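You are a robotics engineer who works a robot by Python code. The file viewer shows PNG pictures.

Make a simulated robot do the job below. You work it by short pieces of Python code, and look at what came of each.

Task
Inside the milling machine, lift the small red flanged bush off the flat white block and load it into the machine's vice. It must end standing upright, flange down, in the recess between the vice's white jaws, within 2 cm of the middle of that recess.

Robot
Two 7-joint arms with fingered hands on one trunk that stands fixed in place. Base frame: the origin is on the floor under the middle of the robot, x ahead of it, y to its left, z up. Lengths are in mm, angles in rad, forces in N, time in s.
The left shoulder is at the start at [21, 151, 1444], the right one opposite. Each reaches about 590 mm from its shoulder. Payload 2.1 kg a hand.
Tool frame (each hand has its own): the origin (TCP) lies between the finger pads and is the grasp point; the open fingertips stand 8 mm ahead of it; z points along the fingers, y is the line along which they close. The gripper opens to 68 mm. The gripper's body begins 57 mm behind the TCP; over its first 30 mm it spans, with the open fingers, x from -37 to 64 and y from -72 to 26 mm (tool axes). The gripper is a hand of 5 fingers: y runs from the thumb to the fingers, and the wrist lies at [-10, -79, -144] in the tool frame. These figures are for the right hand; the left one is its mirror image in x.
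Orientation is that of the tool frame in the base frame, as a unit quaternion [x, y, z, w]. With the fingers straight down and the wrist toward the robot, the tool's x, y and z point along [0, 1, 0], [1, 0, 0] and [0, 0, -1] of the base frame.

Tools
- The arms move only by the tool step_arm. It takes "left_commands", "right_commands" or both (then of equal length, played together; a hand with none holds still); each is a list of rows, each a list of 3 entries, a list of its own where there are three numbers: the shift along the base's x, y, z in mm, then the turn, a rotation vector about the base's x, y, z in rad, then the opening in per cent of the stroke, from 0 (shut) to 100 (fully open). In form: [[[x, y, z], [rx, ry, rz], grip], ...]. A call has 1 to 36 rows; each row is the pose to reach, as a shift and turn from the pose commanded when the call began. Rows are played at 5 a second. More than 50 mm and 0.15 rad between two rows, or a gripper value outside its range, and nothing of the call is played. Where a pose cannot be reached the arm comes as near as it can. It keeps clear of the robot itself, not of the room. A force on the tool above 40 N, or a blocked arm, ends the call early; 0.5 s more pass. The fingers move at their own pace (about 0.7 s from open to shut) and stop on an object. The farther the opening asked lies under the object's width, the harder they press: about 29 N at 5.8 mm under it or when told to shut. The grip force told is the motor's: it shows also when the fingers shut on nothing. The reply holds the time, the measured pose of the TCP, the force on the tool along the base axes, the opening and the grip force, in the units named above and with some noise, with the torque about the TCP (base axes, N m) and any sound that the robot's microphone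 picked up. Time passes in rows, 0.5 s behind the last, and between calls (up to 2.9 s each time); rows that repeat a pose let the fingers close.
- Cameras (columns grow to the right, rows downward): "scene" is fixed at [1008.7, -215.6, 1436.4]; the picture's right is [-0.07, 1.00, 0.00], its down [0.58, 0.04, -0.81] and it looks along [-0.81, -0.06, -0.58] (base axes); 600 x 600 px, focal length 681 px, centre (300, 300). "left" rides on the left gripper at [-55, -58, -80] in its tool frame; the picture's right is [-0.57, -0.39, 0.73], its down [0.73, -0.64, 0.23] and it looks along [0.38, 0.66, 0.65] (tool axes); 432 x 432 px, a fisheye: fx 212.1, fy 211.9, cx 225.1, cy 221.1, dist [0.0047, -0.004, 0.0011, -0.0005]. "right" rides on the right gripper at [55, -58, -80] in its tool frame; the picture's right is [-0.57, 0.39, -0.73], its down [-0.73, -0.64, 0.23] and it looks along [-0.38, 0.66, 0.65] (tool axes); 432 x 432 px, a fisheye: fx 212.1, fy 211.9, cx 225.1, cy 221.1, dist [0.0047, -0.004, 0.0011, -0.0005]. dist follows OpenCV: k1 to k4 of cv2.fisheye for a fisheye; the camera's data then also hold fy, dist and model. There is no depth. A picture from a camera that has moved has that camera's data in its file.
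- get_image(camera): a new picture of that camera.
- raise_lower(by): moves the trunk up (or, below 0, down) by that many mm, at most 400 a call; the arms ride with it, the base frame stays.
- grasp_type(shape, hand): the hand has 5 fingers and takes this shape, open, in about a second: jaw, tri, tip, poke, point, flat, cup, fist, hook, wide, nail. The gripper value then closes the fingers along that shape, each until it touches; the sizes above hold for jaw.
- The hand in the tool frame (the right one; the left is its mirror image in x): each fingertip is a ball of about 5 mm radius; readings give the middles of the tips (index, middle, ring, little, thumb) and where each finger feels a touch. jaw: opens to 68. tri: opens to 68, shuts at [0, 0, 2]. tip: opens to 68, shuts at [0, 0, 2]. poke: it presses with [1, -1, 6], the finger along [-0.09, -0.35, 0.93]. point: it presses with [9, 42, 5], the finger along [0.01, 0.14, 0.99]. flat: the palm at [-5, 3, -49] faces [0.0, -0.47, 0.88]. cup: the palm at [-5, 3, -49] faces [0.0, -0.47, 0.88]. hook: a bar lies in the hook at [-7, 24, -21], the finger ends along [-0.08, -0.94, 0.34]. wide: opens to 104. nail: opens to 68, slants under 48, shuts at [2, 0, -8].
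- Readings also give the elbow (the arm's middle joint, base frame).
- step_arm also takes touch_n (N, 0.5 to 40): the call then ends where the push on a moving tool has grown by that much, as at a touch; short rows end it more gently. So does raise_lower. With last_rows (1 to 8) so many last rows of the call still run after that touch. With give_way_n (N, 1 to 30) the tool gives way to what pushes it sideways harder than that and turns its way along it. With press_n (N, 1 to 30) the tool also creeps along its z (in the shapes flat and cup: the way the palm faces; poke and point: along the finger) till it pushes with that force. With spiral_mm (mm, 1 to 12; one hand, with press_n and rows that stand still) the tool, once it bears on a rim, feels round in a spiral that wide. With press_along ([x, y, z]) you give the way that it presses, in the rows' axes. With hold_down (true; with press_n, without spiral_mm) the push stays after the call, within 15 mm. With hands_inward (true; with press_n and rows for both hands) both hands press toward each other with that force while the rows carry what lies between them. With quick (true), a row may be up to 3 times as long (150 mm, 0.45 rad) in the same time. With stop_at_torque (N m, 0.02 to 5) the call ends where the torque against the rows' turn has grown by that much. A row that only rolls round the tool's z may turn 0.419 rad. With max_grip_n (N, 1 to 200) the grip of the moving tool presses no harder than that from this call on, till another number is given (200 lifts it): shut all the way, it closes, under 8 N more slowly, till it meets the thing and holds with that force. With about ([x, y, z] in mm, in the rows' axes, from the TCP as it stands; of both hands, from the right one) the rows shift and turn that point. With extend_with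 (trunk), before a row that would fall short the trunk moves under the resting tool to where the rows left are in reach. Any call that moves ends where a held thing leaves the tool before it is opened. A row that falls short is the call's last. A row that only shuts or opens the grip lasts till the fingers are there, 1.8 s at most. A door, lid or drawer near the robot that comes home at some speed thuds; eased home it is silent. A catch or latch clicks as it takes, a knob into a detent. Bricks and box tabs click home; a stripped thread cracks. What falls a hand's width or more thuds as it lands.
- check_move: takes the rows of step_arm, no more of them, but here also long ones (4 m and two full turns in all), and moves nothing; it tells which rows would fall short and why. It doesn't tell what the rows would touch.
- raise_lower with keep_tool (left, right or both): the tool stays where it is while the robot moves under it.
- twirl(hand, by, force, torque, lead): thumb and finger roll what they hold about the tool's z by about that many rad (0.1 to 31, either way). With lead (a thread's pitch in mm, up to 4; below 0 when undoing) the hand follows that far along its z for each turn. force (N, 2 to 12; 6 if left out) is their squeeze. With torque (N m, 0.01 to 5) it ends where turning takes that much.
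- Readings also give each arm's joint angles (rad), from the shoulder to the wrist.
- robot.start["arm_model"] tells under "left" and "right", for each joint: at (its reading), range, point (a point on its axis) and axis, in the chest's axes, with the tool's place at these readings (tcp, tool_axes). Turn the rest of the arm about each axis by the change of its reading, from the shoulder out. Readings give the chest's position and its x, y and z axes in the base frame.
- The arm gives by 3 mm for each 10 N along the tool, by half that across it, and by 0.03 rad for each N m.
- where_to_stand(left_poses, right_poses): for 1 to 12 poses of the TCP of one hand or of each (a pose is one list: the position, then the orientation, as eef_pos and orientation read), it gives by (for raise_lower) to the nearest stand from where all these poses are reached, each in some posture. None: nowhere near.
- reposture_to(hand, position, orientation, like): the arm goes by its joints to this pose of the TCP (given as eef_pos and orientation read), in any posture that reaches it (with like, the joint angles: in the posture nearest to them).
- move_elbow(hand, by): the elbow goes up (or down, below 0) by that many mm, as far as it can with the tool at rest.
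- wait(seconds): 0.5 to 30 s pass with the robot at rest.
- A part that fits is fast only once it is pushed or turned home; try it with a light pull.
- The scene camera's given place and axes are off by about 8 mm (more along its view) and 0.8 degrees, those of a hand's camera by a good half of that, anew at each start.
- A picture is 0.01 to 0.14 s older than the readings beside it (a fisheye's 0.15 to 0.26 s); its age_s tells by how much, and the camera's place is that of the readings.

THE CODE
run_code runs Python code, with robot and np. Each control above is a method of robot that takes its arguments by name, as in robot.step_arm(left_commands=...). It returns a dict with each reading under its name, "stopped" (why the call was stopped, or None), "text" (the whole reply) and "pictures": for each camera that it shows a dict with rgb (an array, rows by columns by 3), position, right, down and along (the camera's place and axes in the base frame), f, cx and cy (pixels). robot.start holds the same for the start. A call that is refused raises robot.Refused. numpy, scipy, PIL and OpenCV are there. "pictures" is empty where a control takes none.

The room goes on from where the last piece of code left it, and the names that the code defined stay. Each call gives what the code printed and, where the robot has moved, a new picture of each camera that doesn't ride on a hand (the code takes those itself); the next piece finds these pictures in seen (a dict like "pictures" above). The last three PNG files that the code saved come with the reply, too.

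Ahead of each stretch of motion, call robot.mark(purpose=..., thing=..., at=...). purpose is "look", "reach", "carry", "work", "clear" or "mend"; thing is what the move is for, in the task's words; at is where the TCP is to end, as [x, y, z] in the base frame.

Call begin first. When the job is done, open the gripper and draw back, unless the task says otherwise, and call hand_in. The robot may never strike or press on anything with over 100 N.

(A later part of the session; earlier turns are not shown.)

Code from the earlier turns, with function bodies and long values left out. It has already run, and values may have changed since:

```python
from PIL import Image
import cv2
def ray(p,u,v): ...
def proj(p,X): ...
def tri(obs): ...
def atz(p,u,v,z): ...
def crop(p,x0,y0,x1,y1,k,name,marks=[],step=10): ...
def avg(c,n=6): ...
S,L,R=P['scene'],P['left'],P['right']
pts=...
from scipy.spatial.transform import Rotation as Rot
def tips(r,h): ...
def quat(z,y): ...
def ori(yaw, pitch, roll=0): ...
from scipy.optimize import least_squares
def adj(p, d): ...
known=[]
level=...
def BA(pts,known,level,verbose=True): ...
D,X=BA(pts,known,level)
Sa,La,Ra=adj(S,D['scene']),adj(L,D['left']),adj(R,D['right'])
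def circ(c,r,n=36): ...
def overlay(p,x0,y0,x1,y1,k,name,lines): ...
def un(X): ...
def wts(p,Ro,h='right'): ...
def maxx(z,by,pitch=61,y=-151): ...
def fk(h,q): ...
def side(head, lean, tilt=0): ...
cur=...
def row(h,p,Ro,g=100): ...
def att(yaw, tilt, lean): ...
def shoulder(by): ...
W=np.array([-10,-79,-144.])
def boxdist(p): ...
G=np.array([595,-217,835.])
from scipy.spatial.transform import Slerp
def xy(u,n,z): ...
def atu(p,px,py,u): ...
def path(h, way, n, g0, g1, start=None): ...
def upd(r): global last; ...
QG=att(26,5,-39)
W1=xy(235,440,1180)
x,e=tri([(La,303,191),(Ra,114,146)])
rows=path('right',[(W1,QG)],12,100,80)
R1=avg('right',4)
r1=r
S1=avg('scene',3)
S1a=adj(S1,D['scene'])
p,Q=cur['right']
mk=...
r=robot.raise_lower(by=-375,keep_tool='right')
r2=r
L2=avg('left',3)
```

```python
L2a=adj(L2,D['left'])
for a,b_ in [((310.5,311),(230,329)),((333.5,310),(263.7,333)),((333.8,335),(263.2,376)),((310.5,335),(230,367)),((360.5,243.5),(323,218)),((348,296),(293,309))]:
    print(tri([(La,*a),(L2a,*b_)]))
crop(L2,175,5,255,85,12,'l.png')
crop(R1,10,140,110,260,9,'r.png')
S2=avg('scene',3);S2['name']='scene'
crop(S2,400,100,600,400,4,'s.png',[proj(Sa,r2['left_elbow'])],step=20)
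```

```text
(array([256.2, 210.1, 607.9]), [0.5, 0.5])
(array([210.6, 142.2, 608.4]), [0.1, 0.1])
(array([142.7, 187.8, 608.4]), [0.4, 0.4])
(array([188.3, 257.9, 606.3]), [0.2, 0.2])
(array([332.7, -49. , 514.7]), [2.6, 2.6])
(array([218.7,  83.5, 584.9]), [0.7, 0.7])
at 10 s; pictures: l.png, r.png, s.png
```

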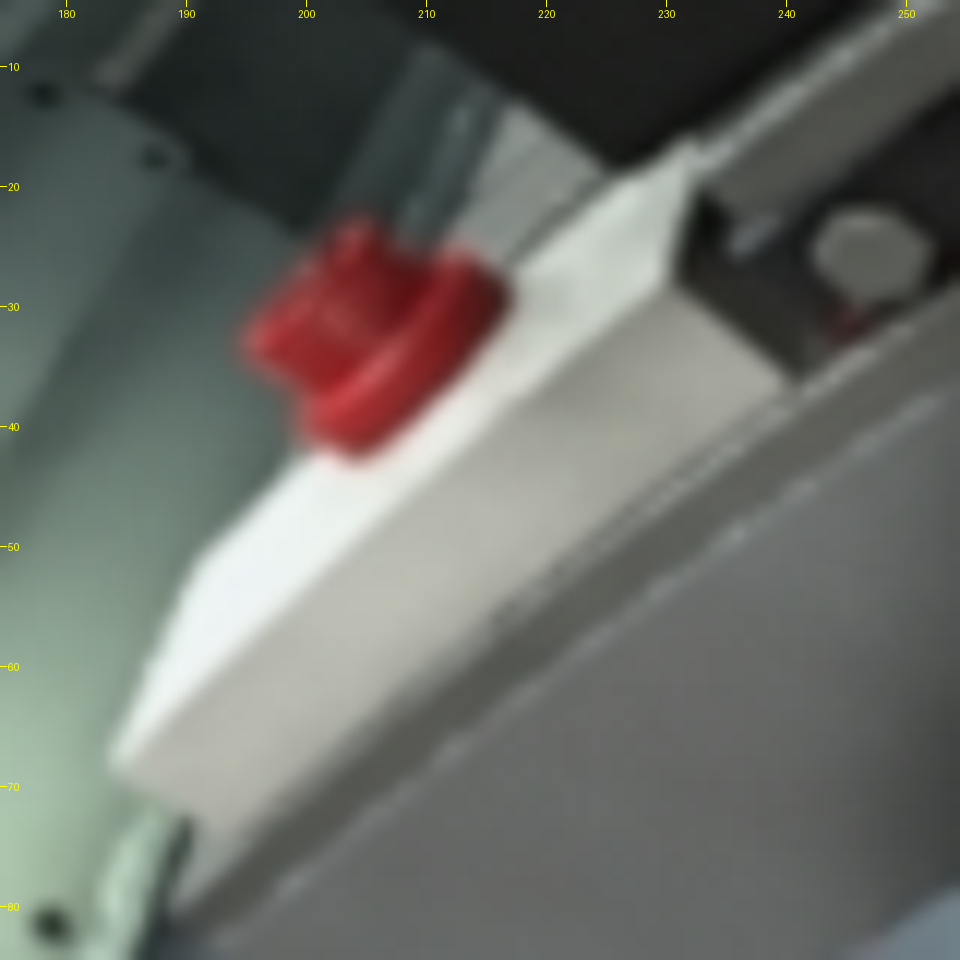

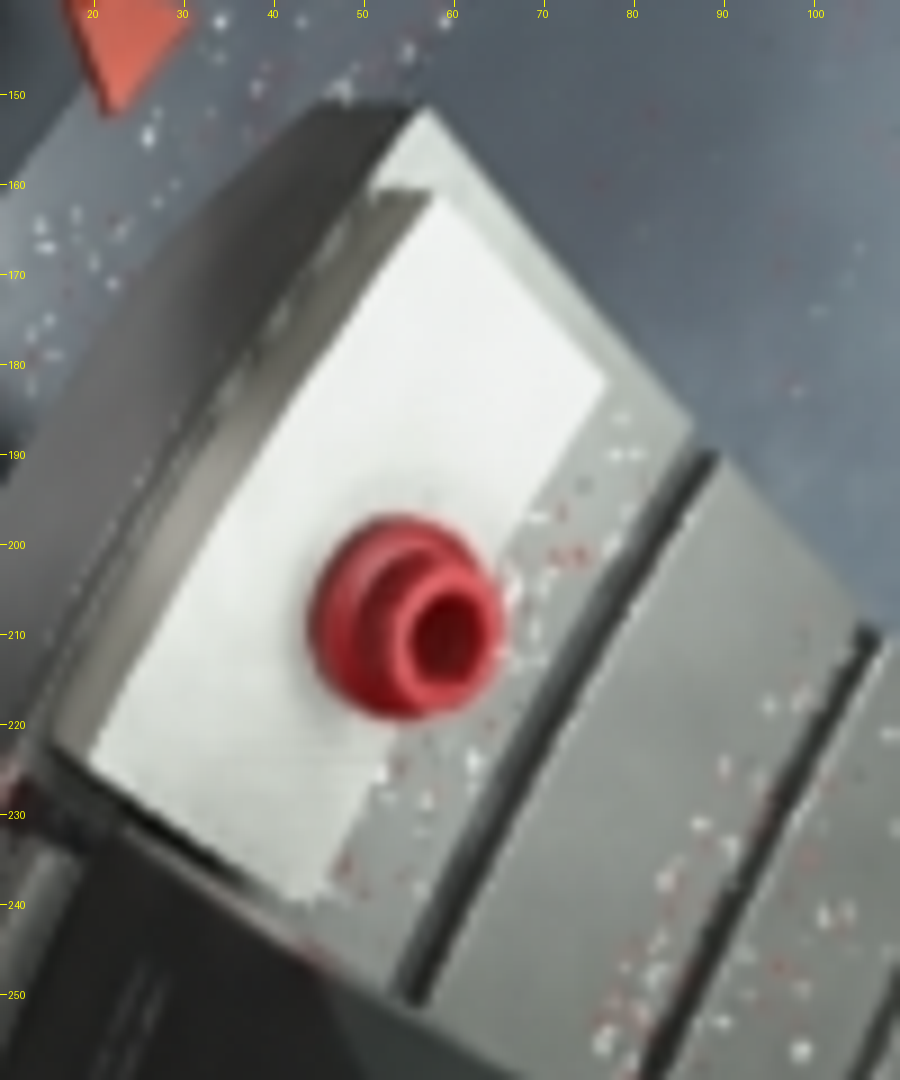

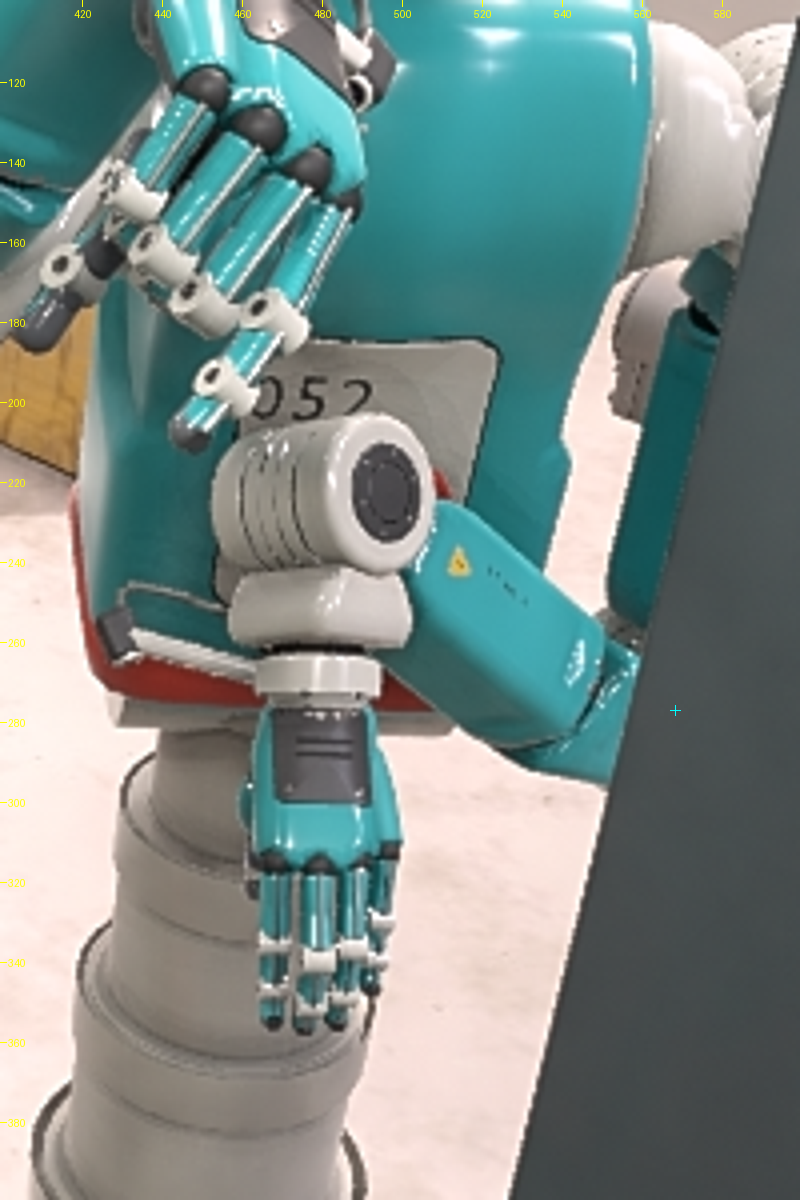

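```python
robot.mark(purpose='reach',thing='small red flanged bush (left elbow kept clear of the outrigger while the trunk sinks)',at=[595,-217,835])
r=robot.move_elbow(hand='left',by=95);upd(r)
print(r['stopped'],r['left_elbow'],r['left_eef_pos'],r['left_joint angles'])
if r['left_elbow'][2]>915 and not r['stopped']:
    r=robot.raise_lower(by=-200);upd(r);print(r['text']);r3=r
    R3=avg('right',4);R3['name']='right'
    S3=avg('scene',3);S3['name']='scene'
    Image.fromarray(R3['rgb']).resize((864,864),Image.BICUBIC).save('r.png')
else: print(r['text'])
```

```text
None [79.9, 145.5, 854.2] [207.0, -29.2, 821.3] [0.232, 0.077, -1.211, 2.328, -0.508, -2.009, 0.937]
time: 10.9
left_eef_pos: [207.0, -29.2, 821.3]
left_orientation: [0.708, 0.706, 0.001, -0.001]
left_contact_force: [-0.4, -0.3, -0.3]
left_wrist_torque: [0.03, -0.03, -0.02]
left_opening: 67.6
left_finger_force: 0.0
left_shape: jaw
left_fingertips: [[-3.9, 38.0, 2.1], [7.1, 38.9, 3.6], [18.6, 40.1, -0.2], [28.3, 36.7, -12.7], [-0.1, -39.2, 1.6]]
left_joint angles: [0.232, 0.077, -1.211, 2.328, -0.508, -2.009, 0.937]
left_elbow: [79.9, 145.5, 854.2]
left hand out of reach, approached as far as the arm can: row 1
right_eef_pos: [475.2, -142.6, 1182.7]
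right_orientation: [0.511, 0.791, -0.141, 0.307]
right_contact_force: [1.0, 0.2, 1.2]
right_wrist_torque: [0.01, -0.01, -0.02]
right_opening: 54.4
right_finger_force: 0.1
right_shape: tip
right_fingertips: [[0.6, 32.4, 2.8], [-6.1, -2.1, -30.9], [-16.3, -5.1, -36.1], [-24.8, -5.5, -39.9], [-0.1, -32.7, 2.0]]
right_joint angles: [1.859, 0.164, -0.546, 1.086, 0.337, -1.792, -0.389]
right_elbow: [253.8, -173.8, 1128.4]
trunk travel left (down, up): [-308.0, 596.0]
chest position: [26.8, -1.6, 1070.4]
chest axes: [[0.9943, 0.0001, -0.1065], [0.0, 1.0, 0.0006], [0.1065, -0.0006, 0.9943]]
at 11 s; pictures: scene
```

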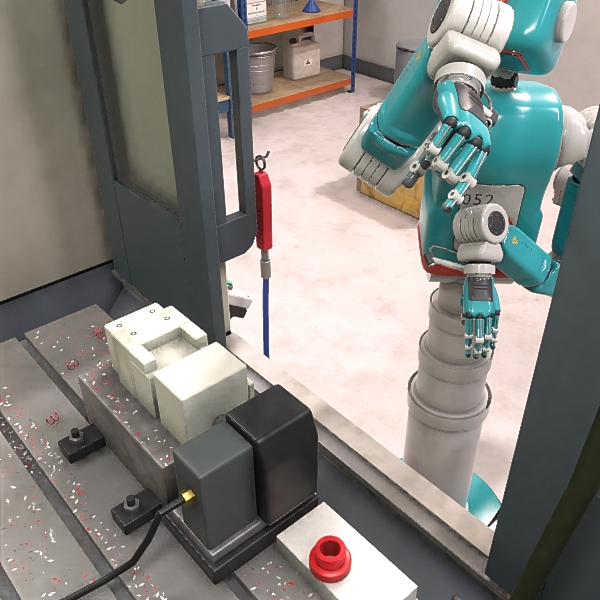

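```python
robot.mark(purpose='reach',thing='small red flanged bush',at=[595,-217,835])
r=robot.raise_lower(by=-155);upd(r);print(r['text']);r3=r
R3=avg('right',4);R3['name']='right'
S3=avg('scene',3);S3['name']='scene'
Image.fromarray(R3['rgb']).resize((864,864),Image.BICUBIC).save('r.png')
```

```text
time: 13.4
left_eef_pos: [204.2, -28.4, 657.5]
left_orientation: [0.706, 0.707, -0.022, -0.022]
left_contact_force: [-0.4, 0.0, 0.3]
left_wrist_torque: [0.02, 0.01, 0.0]
left_opening: 67.6
left_finger_force: 0.0
left_shape: jaw
left_fingertips: [[-3.9, 38.0, 2.1], [7.1, 38.9, 3.6], [18.6, 40.1, -0.2], [28.3, 36.7, -12.7], [-0.1, -39.2, 1.6]]
left_joint angles: [0.227, 0.065, -1.227, 2.351, -0.565, -2.014, 0.911]
left_elbow: [79.2, 140.1, 691.1]
right_eef_pos: [474.8, -143.6, 1026.4]
right_orientation: [0.511, 0.791, -0.141, 0.307]
right_contact_force: [-0.4, 0.4, 0.5]
right_wrist_torque: [0.01, 0.0, -0.01]
right_opening: 54.4
right_finger_force: 0.0
right_shape: tip
right_fingertips: [[0.6, 32.4, 2.8], [-6.1, -2.1, -30.9], [-16.3, -5.1, -36.1], [-24.8, -5.5, -39.9], [-0.1, -32.7, 2.0]]
right_joint angles: [1.904, 0.143, -0.436, 1.251, 0.246, -1.936, -0.426]
right_elbow: [278.0, -172.6, 963.3]
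trunk travel left (down, up): [-153.0, 751.0]
chest position: [49.7, -0.6, 914.2]
chest axes: [[0.9786, 0.0001, -0.2059], [0.0, 1.0, 0.0006], [0.2059, -0.0006, 0.9786]]
at 13 s; pictures: scene, r.png
```

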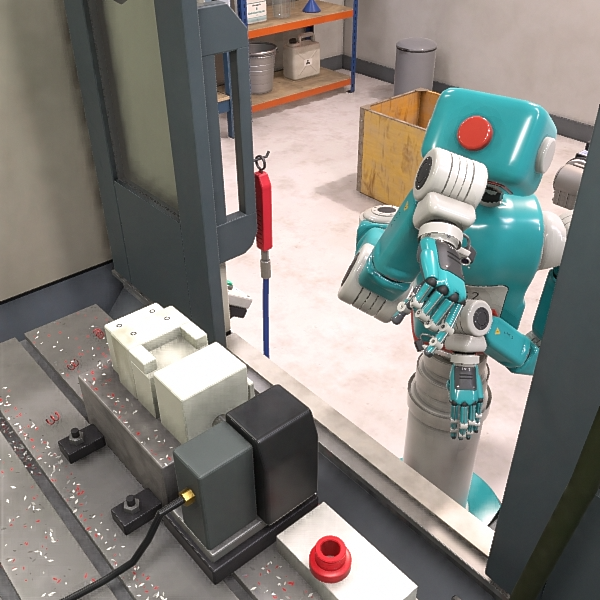

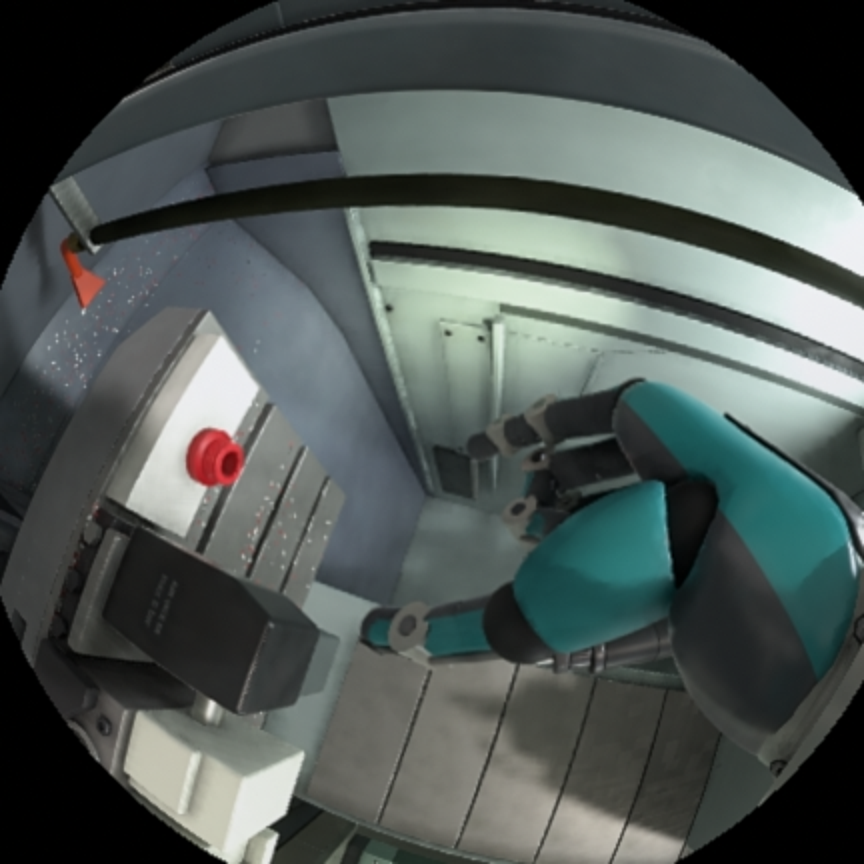

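```python
R3a=adj(R3,D['right']);S3a=adj(S3,D['scene'])
mk=[proj(R3a,X[k]) for k in X]
crop(R3,45,155,180,275,8,'r.png',mk)
crop(R3,45,250,180,432,6,'r2.png',mk)
crop(S3,380,270,500,445,6,'s.png',[proj(S3a,t) for t in tips(r3,'right')]+[proj(S3a,t) for t in tips(r3,'left')])
print([proj(R3a,t).round(1) for t in tips(r3,'right')])
```

```text
[array([233.8, 225.4]), array([271.4, 270.9]), array([289.5, 288.5]), array([303.5, 298.4]), array([183.9, 318.9])]
at 13 s; pictures: r.png, r2.png, s.png
```

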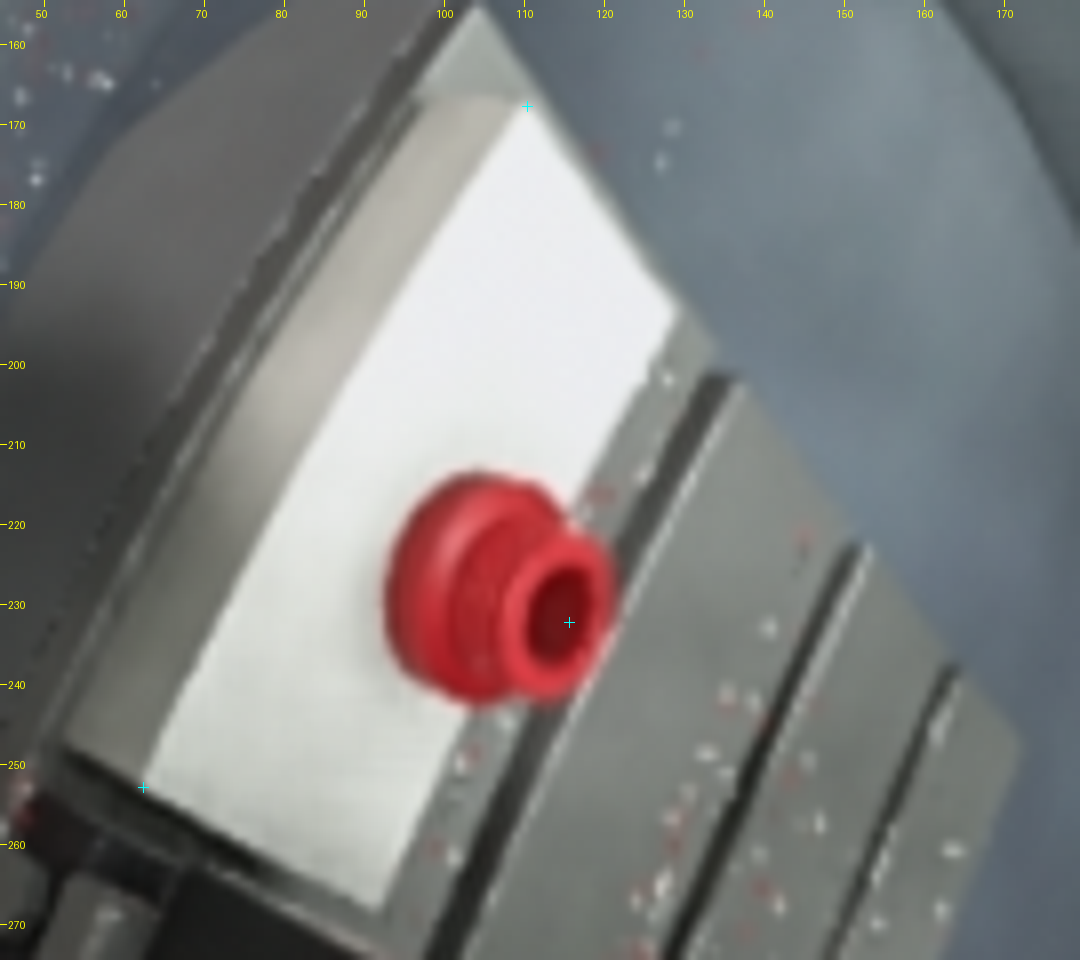

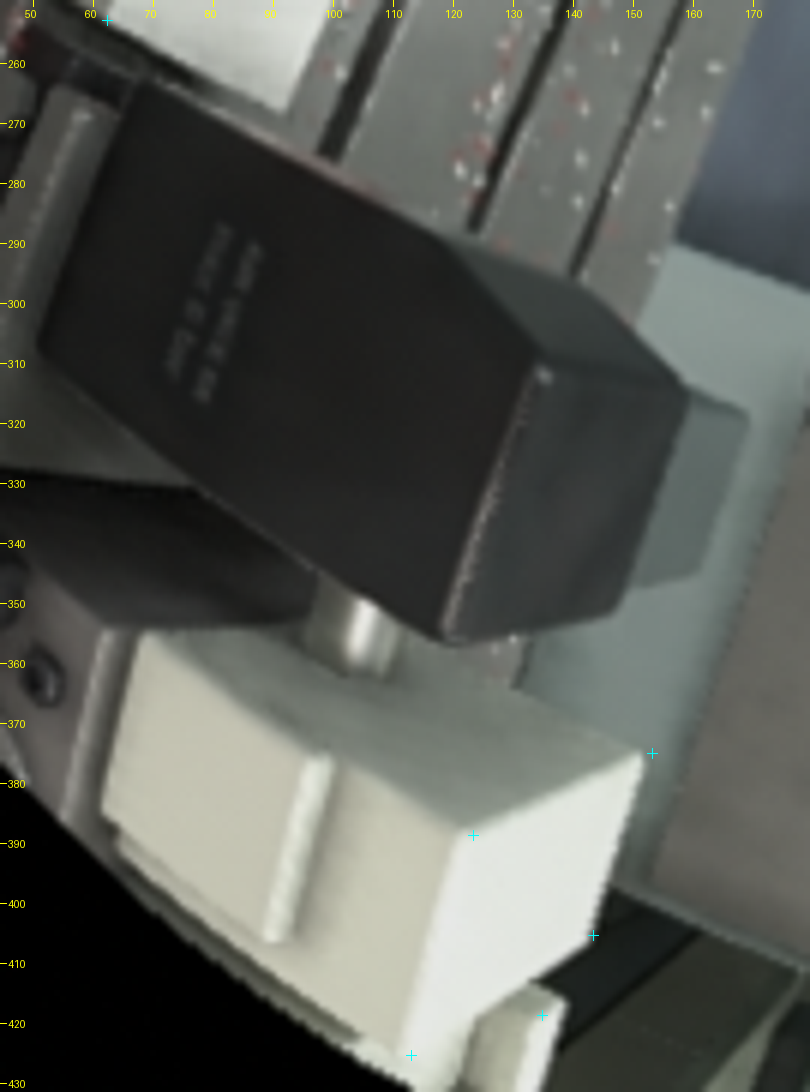

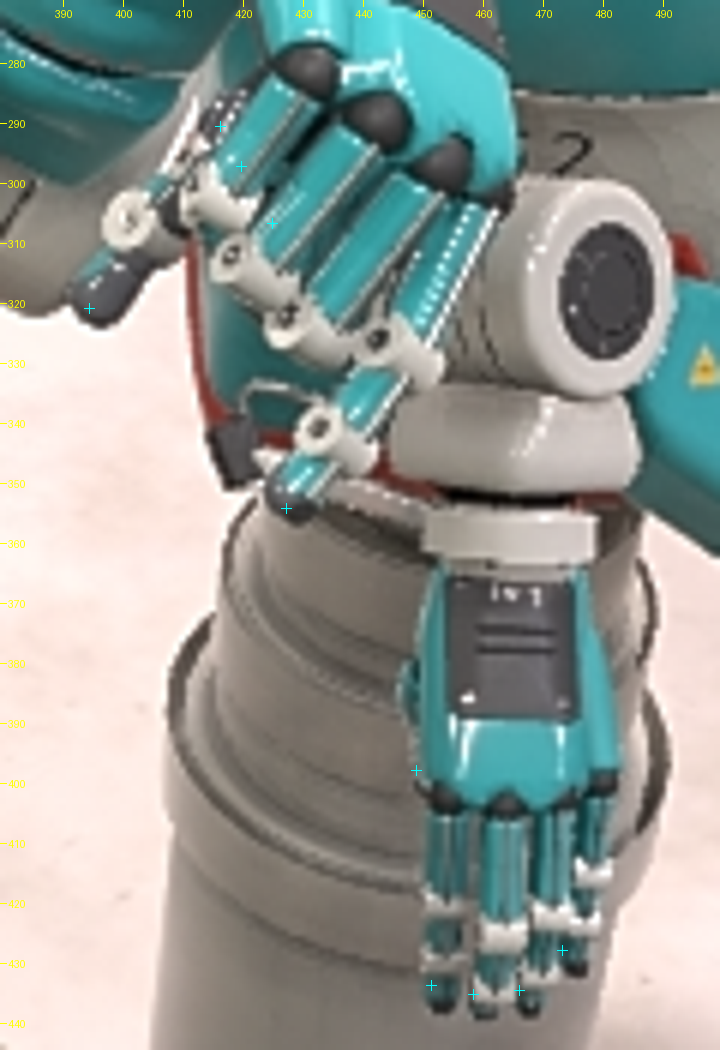

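```python
S1['name']=S3['name']='scene'
pts['bush top']+=[(R1,59.3,210.3),(R3,114.4,231.4),(L2,199.7,28.2)]
pts['block front corner vice side']+=[(R1,19.3,224.3),(R3,62.4,252.6),(L2,230,28.5)]
pts['block back far corner']+=[(R1,58.4,161.3),(R3,110.2,167),(L2,183.5,68.3)]
pts['block b3']=[(R1,77.3,181.8),(R3,129.2,193.5),(L2,191.3,51)]
pts['block b4']=[(S,275.8,535.3),(R3,91.7,268),(L2,232.5,16)]
level[3]+=['block b3','block b4']
pts['mov jaw front, toward motor']+=[(R3,121.3,387.7)]
pts['mov jaw back, toward motor']+=[(R3,151.7,375)]
pts['mov jaw back, toward fixed']+=[(R3,142.7,406)]
pts['mov jaw near-right(front, toward fixed)']+=[(R3,111.3,424.5)]
t1=tips(r1,'right');t3=tips(r3,'right')
known+=[(S,t1[0],(446.7,209.7),1.0),(S,t1[4],(407.3,184),1.0),(S,t3[0],(428,352),1.0),(S,t3[4],(396,319),1.0)]
D,X=BA(pts,known,level)
Sa=adj(S,D['scene'])
print([ (proj(Sa,t)-uv).round(1).tolist() for p,t,uv,s in known])
```

```text
cost 18.019092040941956 168
[[-1.87040e+00  2.22150e+00 -1.53811e+01  1.56000e-02  2.30000e-03
   6.20000e-03]
 [-5.19600e-01  1.30220e+00 -4.38010e+00 -5.00000e-03 -5.50000e-03
  -2.00000e-04]
 [-4.95000e-01  2.88400e-01  1.75530e+00 -1.70000e-03  6.00000e-04
   4.00000e-04]]
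mov jaw near-right(front, toward fixed) [ 407.1 -359.4  951.9] [1.8 1.1 1.1] [[-0.1, 0.3], [0.2, 0.1], [-0.2, -0.4], [0.1, 0.4]]
mov jaw front, toward motor [ 448.1 -318.7  951.9] [1.8 1.1 1.1] [[-0.2, 0.1], [0.0, 0.2], [-0.6, -0.4], [0.4, 0.4]]
mov jaw back, toward motor [ 507.3 -378.   951.9] [1.8 1.2 1.1] [[-0.1, -0.1], [-0.0, 0.5], [-0.2, 0.3], [0.2, -0.2]]
mov jaw back, toward fixed [ 467.2 -418.9  951.9] [2.  1.3 1.1] [[-0.1, -0.5], [-0.4, -0.0], [0.1, 0.2], [-0.5, -0.7]]
screw fr [ 340.6 -453.   944.3] [2.1 1.4 1.4] [[0.0, -0.0], [0.1, -0.0]]
screw bk [ 373.5 -485.9  944.3] [2.2 1.5 1.4] [[0.0, 0.1], [0.0, 0.1]]
screw fr2 [ 366.2 -427.3  951.6] [2.5 1.4 1.2] [[-0.0, 0.9], [-0.6, 0.6]]
recess back/fixed corner [ 417.1 -445.3  951.2] [2.  1.3 1.2] [[0.1, -0.3], [-0.2, -0.1], [0.8, -0.1]]
recess front/fixed corner [ 380.8 -408.1  951.3] [1.9 1.2 1.2] [[-0.0, -0.2], [0.0, -0.0], [0.0, -0.2]]
recess back/open corner [ 441.  -422.4  951.4] [1.9 1.3 1.2] [[0.1, 0.1], [0.0, -0.0], [0.1, 0.1]]
bush top [ 595.8 -217.8  839.6] [1.7 1.1 1.2] [[0.1, -0.0], [0.0, 0.3], [0.0, 0.5], [0.3, 0.2], [0.1, -0.1], [0.0, 0.0]]
block front corner vice side [ 515.4 -227.5  811.3] [1.7 1.1 1.2] [[-0.2, -0.2], [-0.1, -0.6], [-0.2, -0.5], [0.4, 0.0], [-0.6, -0.4], [-0.2, -0.7]]
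block back far corner [ 615.1 -128.7  811.4] [1.7 1.1 1.2] [[-0.2, -0.0], [0.0, 0.5], [0.3, -0.1], [0.3, -0.3], [-0.1, 0.2], [-0.1, 0.3]]
block b3 [ 664.1 -178.4  811.3] [2.3 1.5 1.2] [[0.1, 0.4], [-0.1, 0.0], [-0.3, 0.4]]
block b4 [ 564.2 -276.6  811.4] [1.9 1.3 1.2] [[0.5, 0.4], [-0.1, -0.0], [1.4, -1.9]]
[[0.2, -0.1], [0.3, -0.3], [0.5, -0.7], [1.2, 0.8], [-0.2, -0.3], [-0.4, -0.4], [0.4, -0.7], [-0.8, -0.2], [0.3, -0.3], [0.1, 0.1], [0.3, 0.2], [-0.2, 0.4], [-1.1, 0.5]]
at 13 s; pictures: none, as the robot has not moved
```

```python
def redness(rgb):
    f=rgb.astype(float);return (f[...,0]-np.maximum(f[...,1],f[...,2]))
def contour(p,c,hw,k=8,th=None):
    u,v=np.round(proj(p,c)).astype(int);x0,y0=max(u-hw,0),max(v-hw,0)
    sub=p['rgb'][y0:v+hw,x0:u+hw].astype(np.float32)
    big=cv2.resize(sub,None,fx=k,fy=k,interpolation=cv2.INTER_CUBIC)
    rd=big[...,0]-np.maximum(big[...,1],big[...,2])
    m=(rd>(th or 45)).astype(np.uint8)
    cs,_=cv2.findContours(m,cv2.RETR_EXTERNAL,cv2.CHAIN_APPROX_NONE);c_=max(cs,key=cv2.contourArea)[:,0,:]
    return (c_[::6]+.5)/k-.5+[x0,y0]
def rings(c,zb,H,rn,rf,hf):
    return [circ([c[0],c[1],zb+H],rn,48),circ([c[0],c[1],zb+hf],rn,48),circ([c[0],c[1],zb+hf-1],rf,48),circ([c[0],c[1],zb+1],rf,48)]
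def sil(p,rg,C):
    a=[np.array([proj(p,q) for q in r_],np.float32) for r_ in rg]
    h1=cv2.convexHull(np.r_[a[0],a[1]]);h2=cv2.convexHull(np.r_[a[2],a[3]])
    return np.array([max(cv2.pointPolygonTest(h1,tuple(map(float,q)),True),cv2.pointPolygonTest(h2,tuple(map(float,q)),True)) for q in C])
views=[Sa,adj(R3,D['right']),adj(L2,D['left']),adj(R1,D['right'])]
b=X['bush top']
Cs=[contour(p,b-[0,0,12],32) for p in views]
f=lambda x:np.concatenate([sil(p,rings(x[:2],*x[2:]),C) for p,C in zip(views,Cs)])
sol=least_squares(f,[b[0],b[1],812,27,15.5,22,11],diff_step=None,x_scale=1,loss='soft_l1',f_scale=.5,jac=lambda x:np.array([(f(x+e*.2)-f(x-e*.2))/.4 for e in np.eye(7)]).T)
print(sol.x.round(1),np.sqrt(np.mean(sol.fun**2)))
bx=sol.x
for p,nm,hw in zip(views[:3],['s.png','r.png','l.png'],[30,22,18]):
    u,v=np.round(proj(p,b-[0,0,12])).astype(int)
    overlay(p,u-hw,v-hw,u+hw,v+hw,600//(2*hw),nm,rings(bx[:2],*bx[2:]))
G=np.array([b[0],b[1],b[2]-6.5])
for yaw in [34,30,26,22]:
  for tilt,lean in [(5,-39),(6,-42),(4,-44)]:
    Q=att(yaw,tilt,lean);Gt=G-Q.apply([0,0,2.5]);w=Gt+Q.apply(W)
    sh=np.array(last['chest position'])+np.array([18.1,-148.2,.5])@np.array(last['chest axes'])
    print(yaw,tilt,lean,np.linalg.norm(w-sh).round(1),boxdist(w).round(),robot.check_move(right_commands=[row('right',Gt,Q,80)])['text'].split('\n')[0])
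```

```text
[ 596.1 -217.7  812.9   27.    16.2   21.9   12.6] 0.4022262932519119
34 5 -39 411.6 41.0 every row is in reach
34 6 -42 406.0 47.0 every row is in reach
34 4 -44 406.5 51.0 every row is in reach
30 5 -39 412.4 47.0 every row is in reach
30 6 -42 407.1 53.0 every row is in reach
30 4 -44 408.1 58.0 every row is in reach
26 5 -39 413.9 54.0 every row is in reach
26 6 -42 409.1 60.0 every row is in reach
26 4 -44 410.6 65.0 every row is in reach
22 5 -39 416.2 61.0 every row is in reach
22 6 -42 411.8 67.0 every row is in reach
22 4 -44 413.8 72.0 every row is in reach
at 13 s; pictures: scene, s.png, r.png, l.png
```

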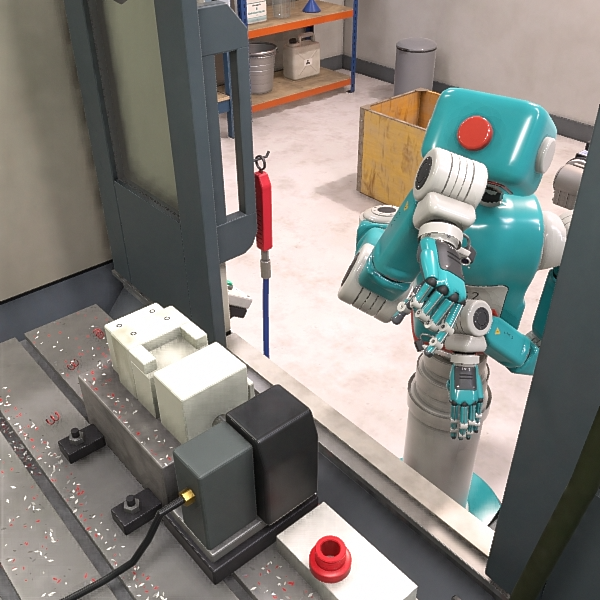

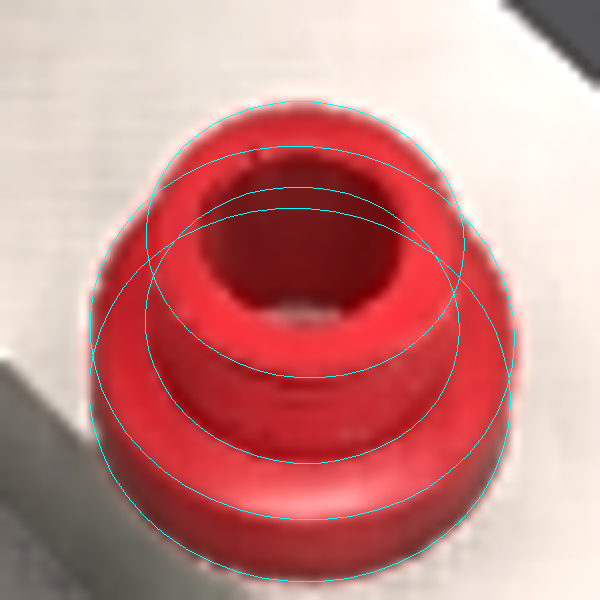

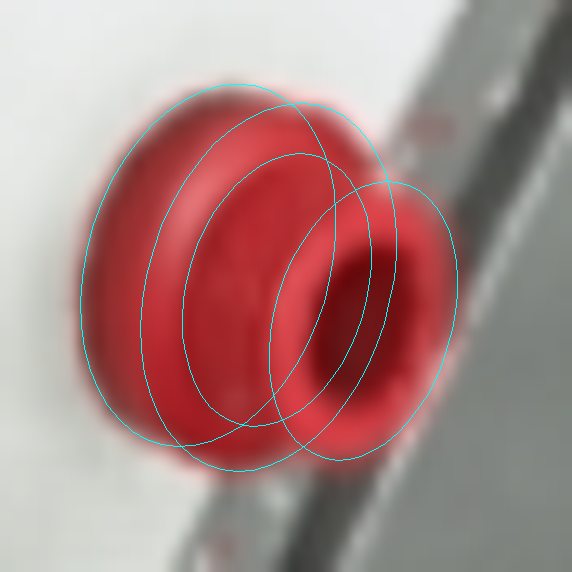

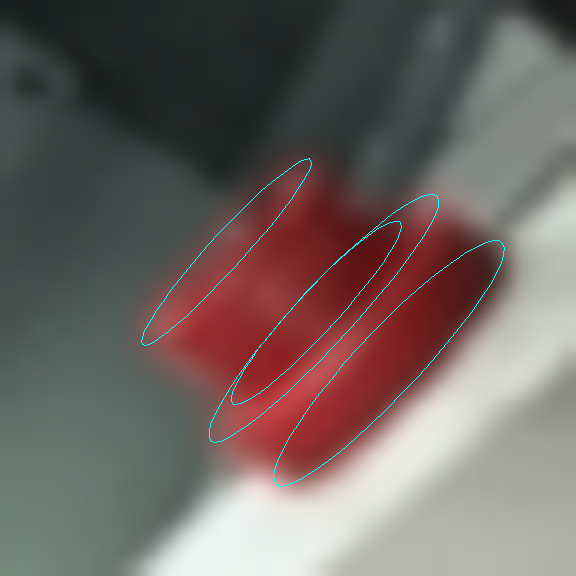

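```python
QG=att(25,4,-42)
C=np.array([595.9,-217.7,834.0])
Gt=C-QG.apply([0,0,2.5])
PRE=Gt-QG.apply([0,0,35])
rows=path('right',[(PRE,QG)],11,80,80)
print(PRE,robot.check_move(right_commands=rows)['text'])
robot.mark(purpose='reach',thing='small red flanged bush',at=Gt.round().tolist())
r=robot.step_arm(right_commands=rows);upd(r);print(r['text']);r4=r
R4=avg('right',4);R4['name']='right'
S4=avg('scene',3);S4['name']='scene'
R4a=adj(R4,D['right'])
t4=tips(r4,'right')
overlay(R4a,100,190,300,360,5,'r.png',rings(bx[:2],*bx[2:])+[circ(t4[0],.5),circ(t4[4],.5)])
crop(S4,260,400,460,600,5,'s.png',[proj(Sa,t) for t in t4])
```

```text
max step 25.4 0.007
[ 583.53366061 -195.78012116  861.80004608] every row is in reach
right fingertips at the last pose, as now bent (base frame): [[614.0, -183.0, 861.0], [574.0, -182.0, 888.0], [572.0, -187.0, 898.0], [573.0, -190.0, 907.0], [556.0, -210.0, 858.0]]
time: 16.0
left_eef_pos: [204.3, -28.9, 658.0]
left_orientation: [0.707, 0.707, -0.022, -0.022]
left_contact_force: [0.5, 0.3, 0.5]
left_wrist_torque: [0.03, 0.01, -0.03]
left_opening: 67.6
left_finger_force: 0.1
left_shape: jaw
left_fingertips: [[-3.9, 38.0, 2.1], [7.1, 38.9, 3.6], [18.6, 40.1, -0.2], [28.3, 36.7, -12.7], [-0.1, -39.2, 1.6]]
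left_joint angles: [0.222, 0.072, -1.225, 2.346, -0.562, -2.002, 0.918]
left_elbow: [77.0, 141.7, 694.0]
right_eef_pos: [585.2, -196.0, 860.5]
right_orientation: [0.51, 0.782, -0.165, 0.318]
right_contact_force: [0.3, 0.2, 0.2]
right_wrist_torque: [0.03, 0.02, 0.02]
right_opening: 54.6
right_finger_force: 0.0
right_shape: tip
right_fingertips: [[0.6, 32.4, 2.8], [-6.1, -2.1, -30.9], [-16.3, -5.1, -36.1], [-24.8, -5.5, -39.9], [-0.1, -32.7, 2.0]]
right_joint angles: [1.578, 0.216, -0.536, 0.831, 0.201, -1.189, -0.445]
right_elbow: [279.2, -181.6, 892.4]
right joints allow a turn about the tool's z of: [1.047, -0.349]
trunk travel left (down, up): [-153.0, 751.0]
chest position: [49.6, -0.6, 915.8]
chest axes: [[0.9787, 0.0002, -0.2051], [0.0, 1.0, 0.0008], [0.2051, -0.0008, 0.9787]]
at 16 s; pictures: scene, r.png, s.png
```

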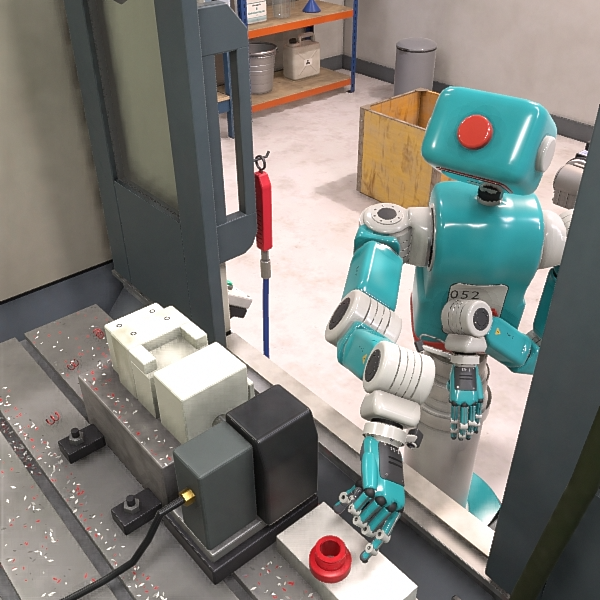

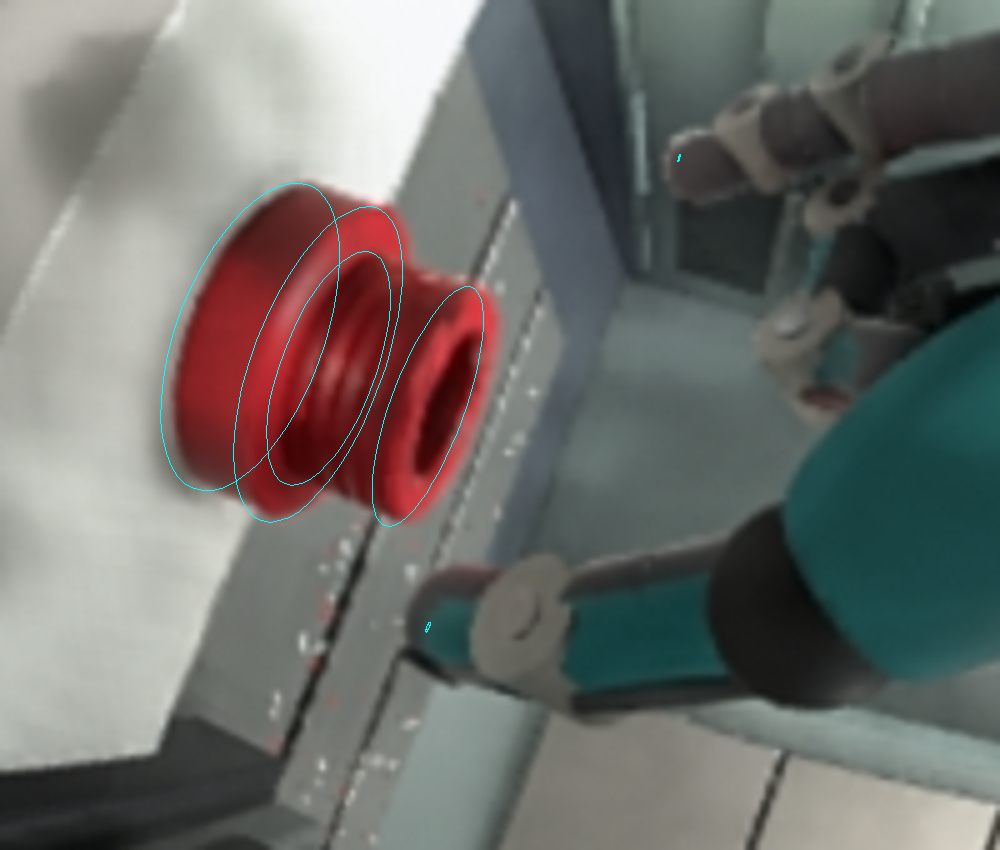

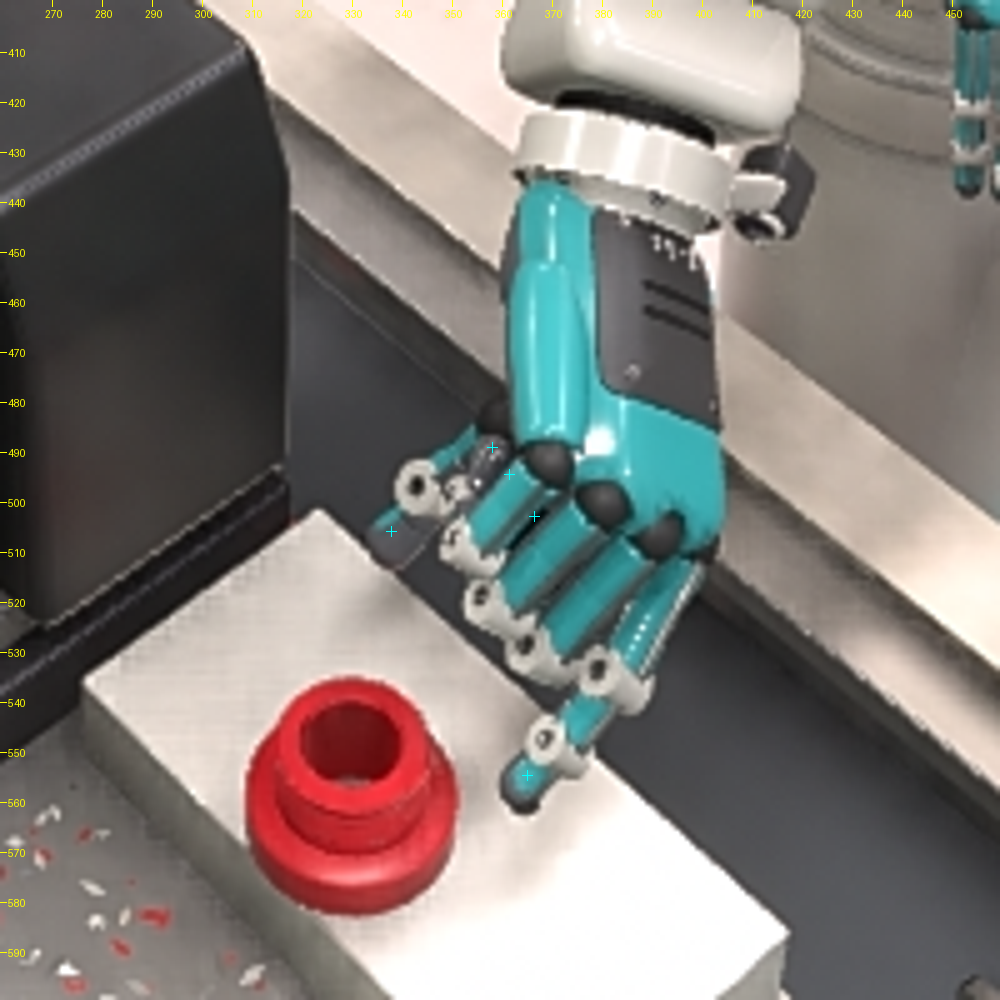

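```python
crop(S4,320,490,390,570,12,'s.png',[(364,557.5),(338.3,508.3)])
crop(R4,170,200,270,340,7,'r.png',[(240,222.8),(192,314.5)])
Cr=contour(R4a,[596,-218,826],55,th=30);Csn=contour(adj(S4,D['scene']),[596,-218,826],32)
def relfit(Rp,Cr,Csn,tp,uvR,uvS,b0,dims=(27.,16.0,22.0,12.6)):
    def f(x):
        dm=x[:6]*[3,3,4,.004,.004,.004];dh=x[6:9]*2.5;c=b0+x[9:12]*2.5
        Rq=adj(Rp,D['right']+dm);Rq['position']=Rq['position']+dh
        rg=rings(c[:2],c[2],*dims)
        res=[x,sil(Rq,rg,Cr)/1.2*np.sqrt(12/len(Cr)),sil(Sa,rg,Csn)/.5*np.sqrt(12/len(Csn))]
        for t,a,b_ in zip(tp,uvR,uvS):
            res+=[(proj(Rq,t+dh)-a)/1.5]
            if b_ is not None: res+=[(proj(Sa,t+dh)-b_)/.7]
        return np.concatenate(res)
    s=least_squares(f,np.zeros(12),loss='soft_l1',jac=lambda x:np.array([(f(x+e*.05)-f(x-e*.05))/.1 for e in np.eye(12)]).T)
    x=s.x;return x[:6]*[3,3,4,.004,.004,.004],x[6:9]*2.5,b0+x[9:12]*2.5,s
dm,dh,cb,s_=relfit(R4,Cr,Csn,[t4[0],t4[4]],[(240,222.8),(192,314.5)],[(364,557.5),(338.3,508.3)],np.array([596,-217.7,812.8]))
print(dm.round(4),dh.round(1),cb.round(1),'bush base in hand-reading frame',(cb-dh).round(1),s_.cost,s_.fun[-8:].round(1))
Rq=adj(R4,D['right']+dm);Rq['position']=Rq['position']+dh
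overlay(Rq,120,215,215,305,10,'r2.png',rings(cb[:2],cb[2],27,16,22,12.6))
```

```text
[-2.6612e+00 -6.7700e-02 -2.2196e+00 -4.0000e-04 -1.1000e-03 -8.0000e-04] [ 2.6 -0.9 -0.3] [ 595.9 -217.5  812.8] bush base in hand-reading frame [ 593.3 -216.7  813.1] 8.92224728558604 [-0.3 -1.1  0.1 -0.8 -0.1 -0.9 -1.9 -0.4]
at 16 s; pictures: s.png, r.png, r2.png
```

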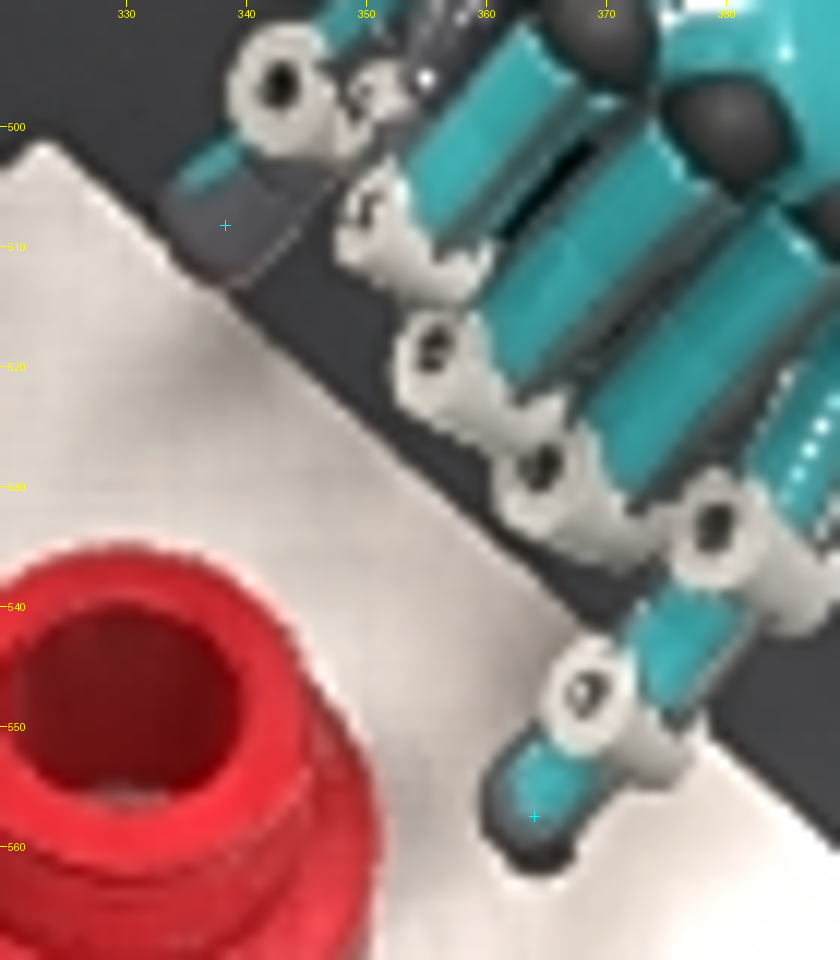

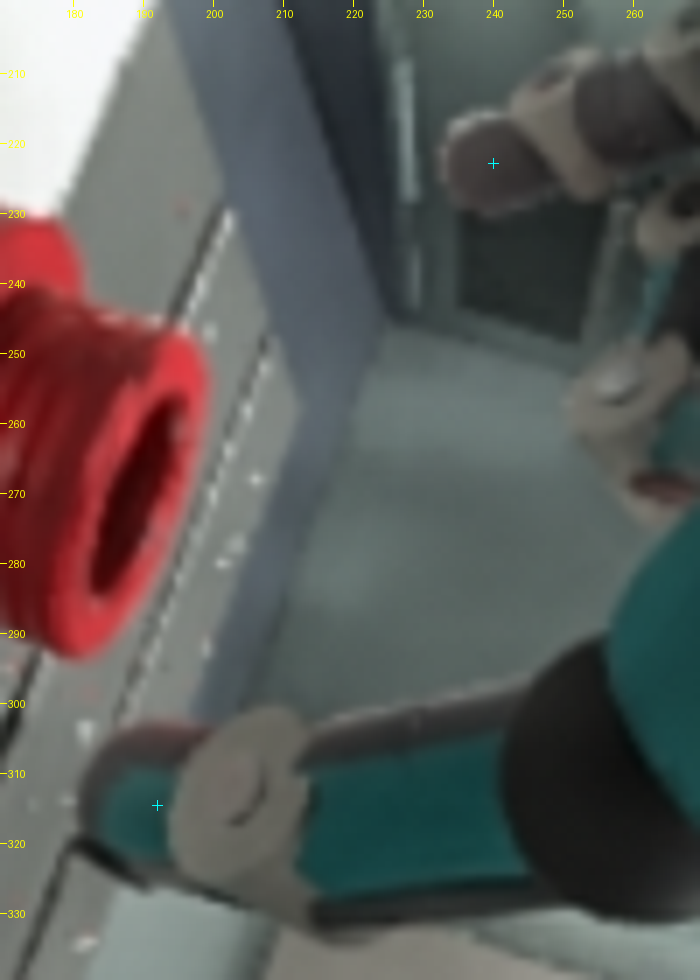

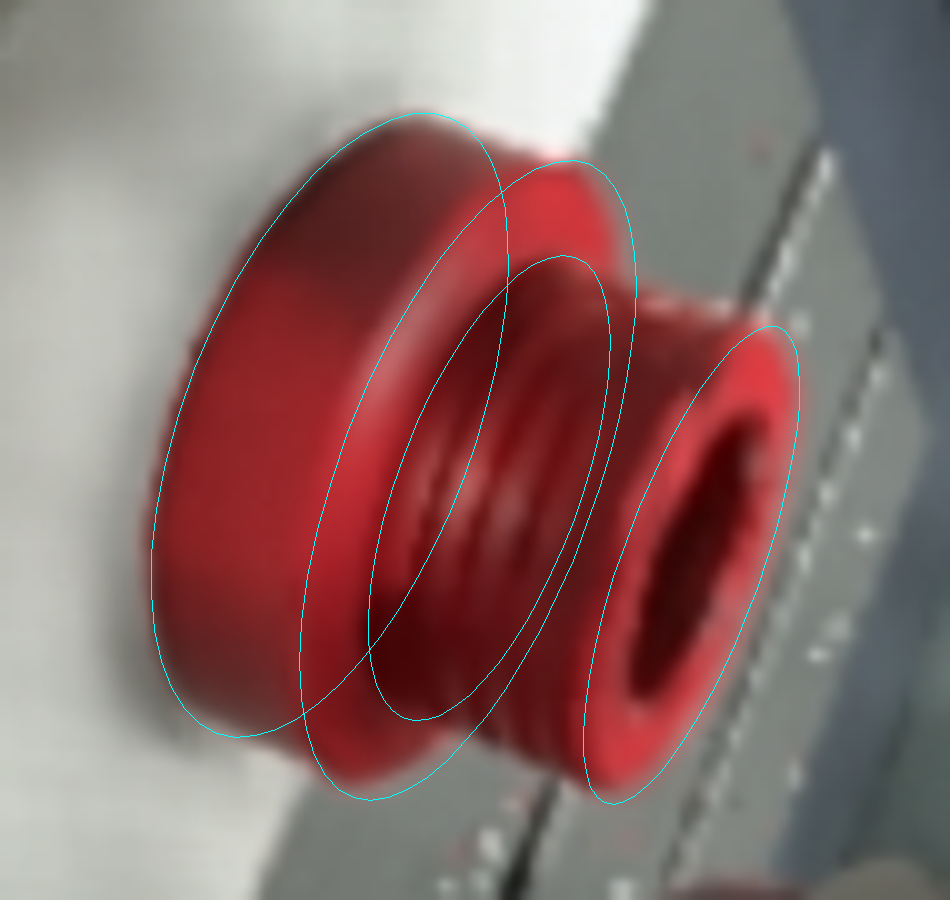

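```python
C=np.array([593.7,-216.9,834.2])
Qm=cur['right'][1]
Gt=C-Qm.apply([0.3,0,2.6])
rows=path('right',[(Gt,Qm)],5,80,70)
robot.mark(purpose='reach',thing='small red flanged bush',at=Gt.round().tolist())
r=robot.step_arm(right_commands=rows);upd(r);print(Gt,r['text']);r5=r
R5=avg('right',4);R5['name']='right'
S5=avg('scene',3);S5['name']='scene'
t5=tips(r5,'right');print(t5.round(1))
Rq=adj(R5,D['right']+dm)
overlay(Rq,140,190,290,340,6,'r.png',rings((cb-dh)[:2],(cb-dh)[2],27,16,22,11.6)+[circ(t5[0],.5),circ(t5[4],.5)])
crop(S5,270,480,400,600,8,'s.png',[proj(Sa,t+dh) for t in t5])
```

```text
max step 8.7 0.0
[ 592.92770145 -215.59348272  836.33226817] time: 17.7
left_eef_pos: [204.3, -28.9, 657.9]
left_orientation: [0.707, 0.707, -0.022, -0.022]
left_contact_force: [0.8, -0.2, -0.2]
left_wrist_torque: [-0.02, 0.01, -0.02]
left_opening: 67.6
left_finger_force: 0.0
left_shape: jaw
left_fingertips: [[-3.9, 38.0, 2.1], [7.1, 38.9, 3.6], [18.6, 40.1, -0.2], [28.3, 36.7, -12.7], [-0.1, -39.2, 1.6]]
left_joint angles: [0.222, 0.072, -1.225, 2.346, -0.562, -2.002, 0.918]
left_elbow: [77.0, 141.7, 694.0]
right_eef_pos: [591.4, -214.7, 837.9]
right_orientation: [0.51, 0.782, -0.164, 0.318]
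right_contact_force: [0.7, -0.3, 0.7]
right_wrist_torque: [-0.01, -0.01, -0.02]
right_opening: 50.5
right_finger_force: 0.1
right_shape: tip
right_fingertips: [[0.8, 28.1, 2.5], [-6.1, -2.1, -30.9], [-16.9, -4.9, -36.7], [-24.8, -5.5, -39.9], [0.0, -29.1, 2.0]]
right_joint angles: [1.538, 0.246, -0.524, 0.775, 0.216, -1.087, -0.475]
right_elbow: [280.8, -192.5, 885.2]
right joints allow a turn about the tool's z of: [1.047, -0.175]
trunk travel left (down, up): [-153.0, 751.0]
chest position: [49.5, -0.7, 915.8]
chest axes: [[0.9788, 0.0002, -0.205], [0.0, 1.0, 0.0009], [0.205, -0.0009, 0.9788]]
[[ 617.4 -203.6  837.4]
 [ 581.  -201.9  864.8]
 [ 579.5 -207.2  876.1]
 [ 580.1 -211.1  883.7]
 [ 565.8 -228.3  834.4]]
at 18 s; pictures: scene, r.png, s.png
```

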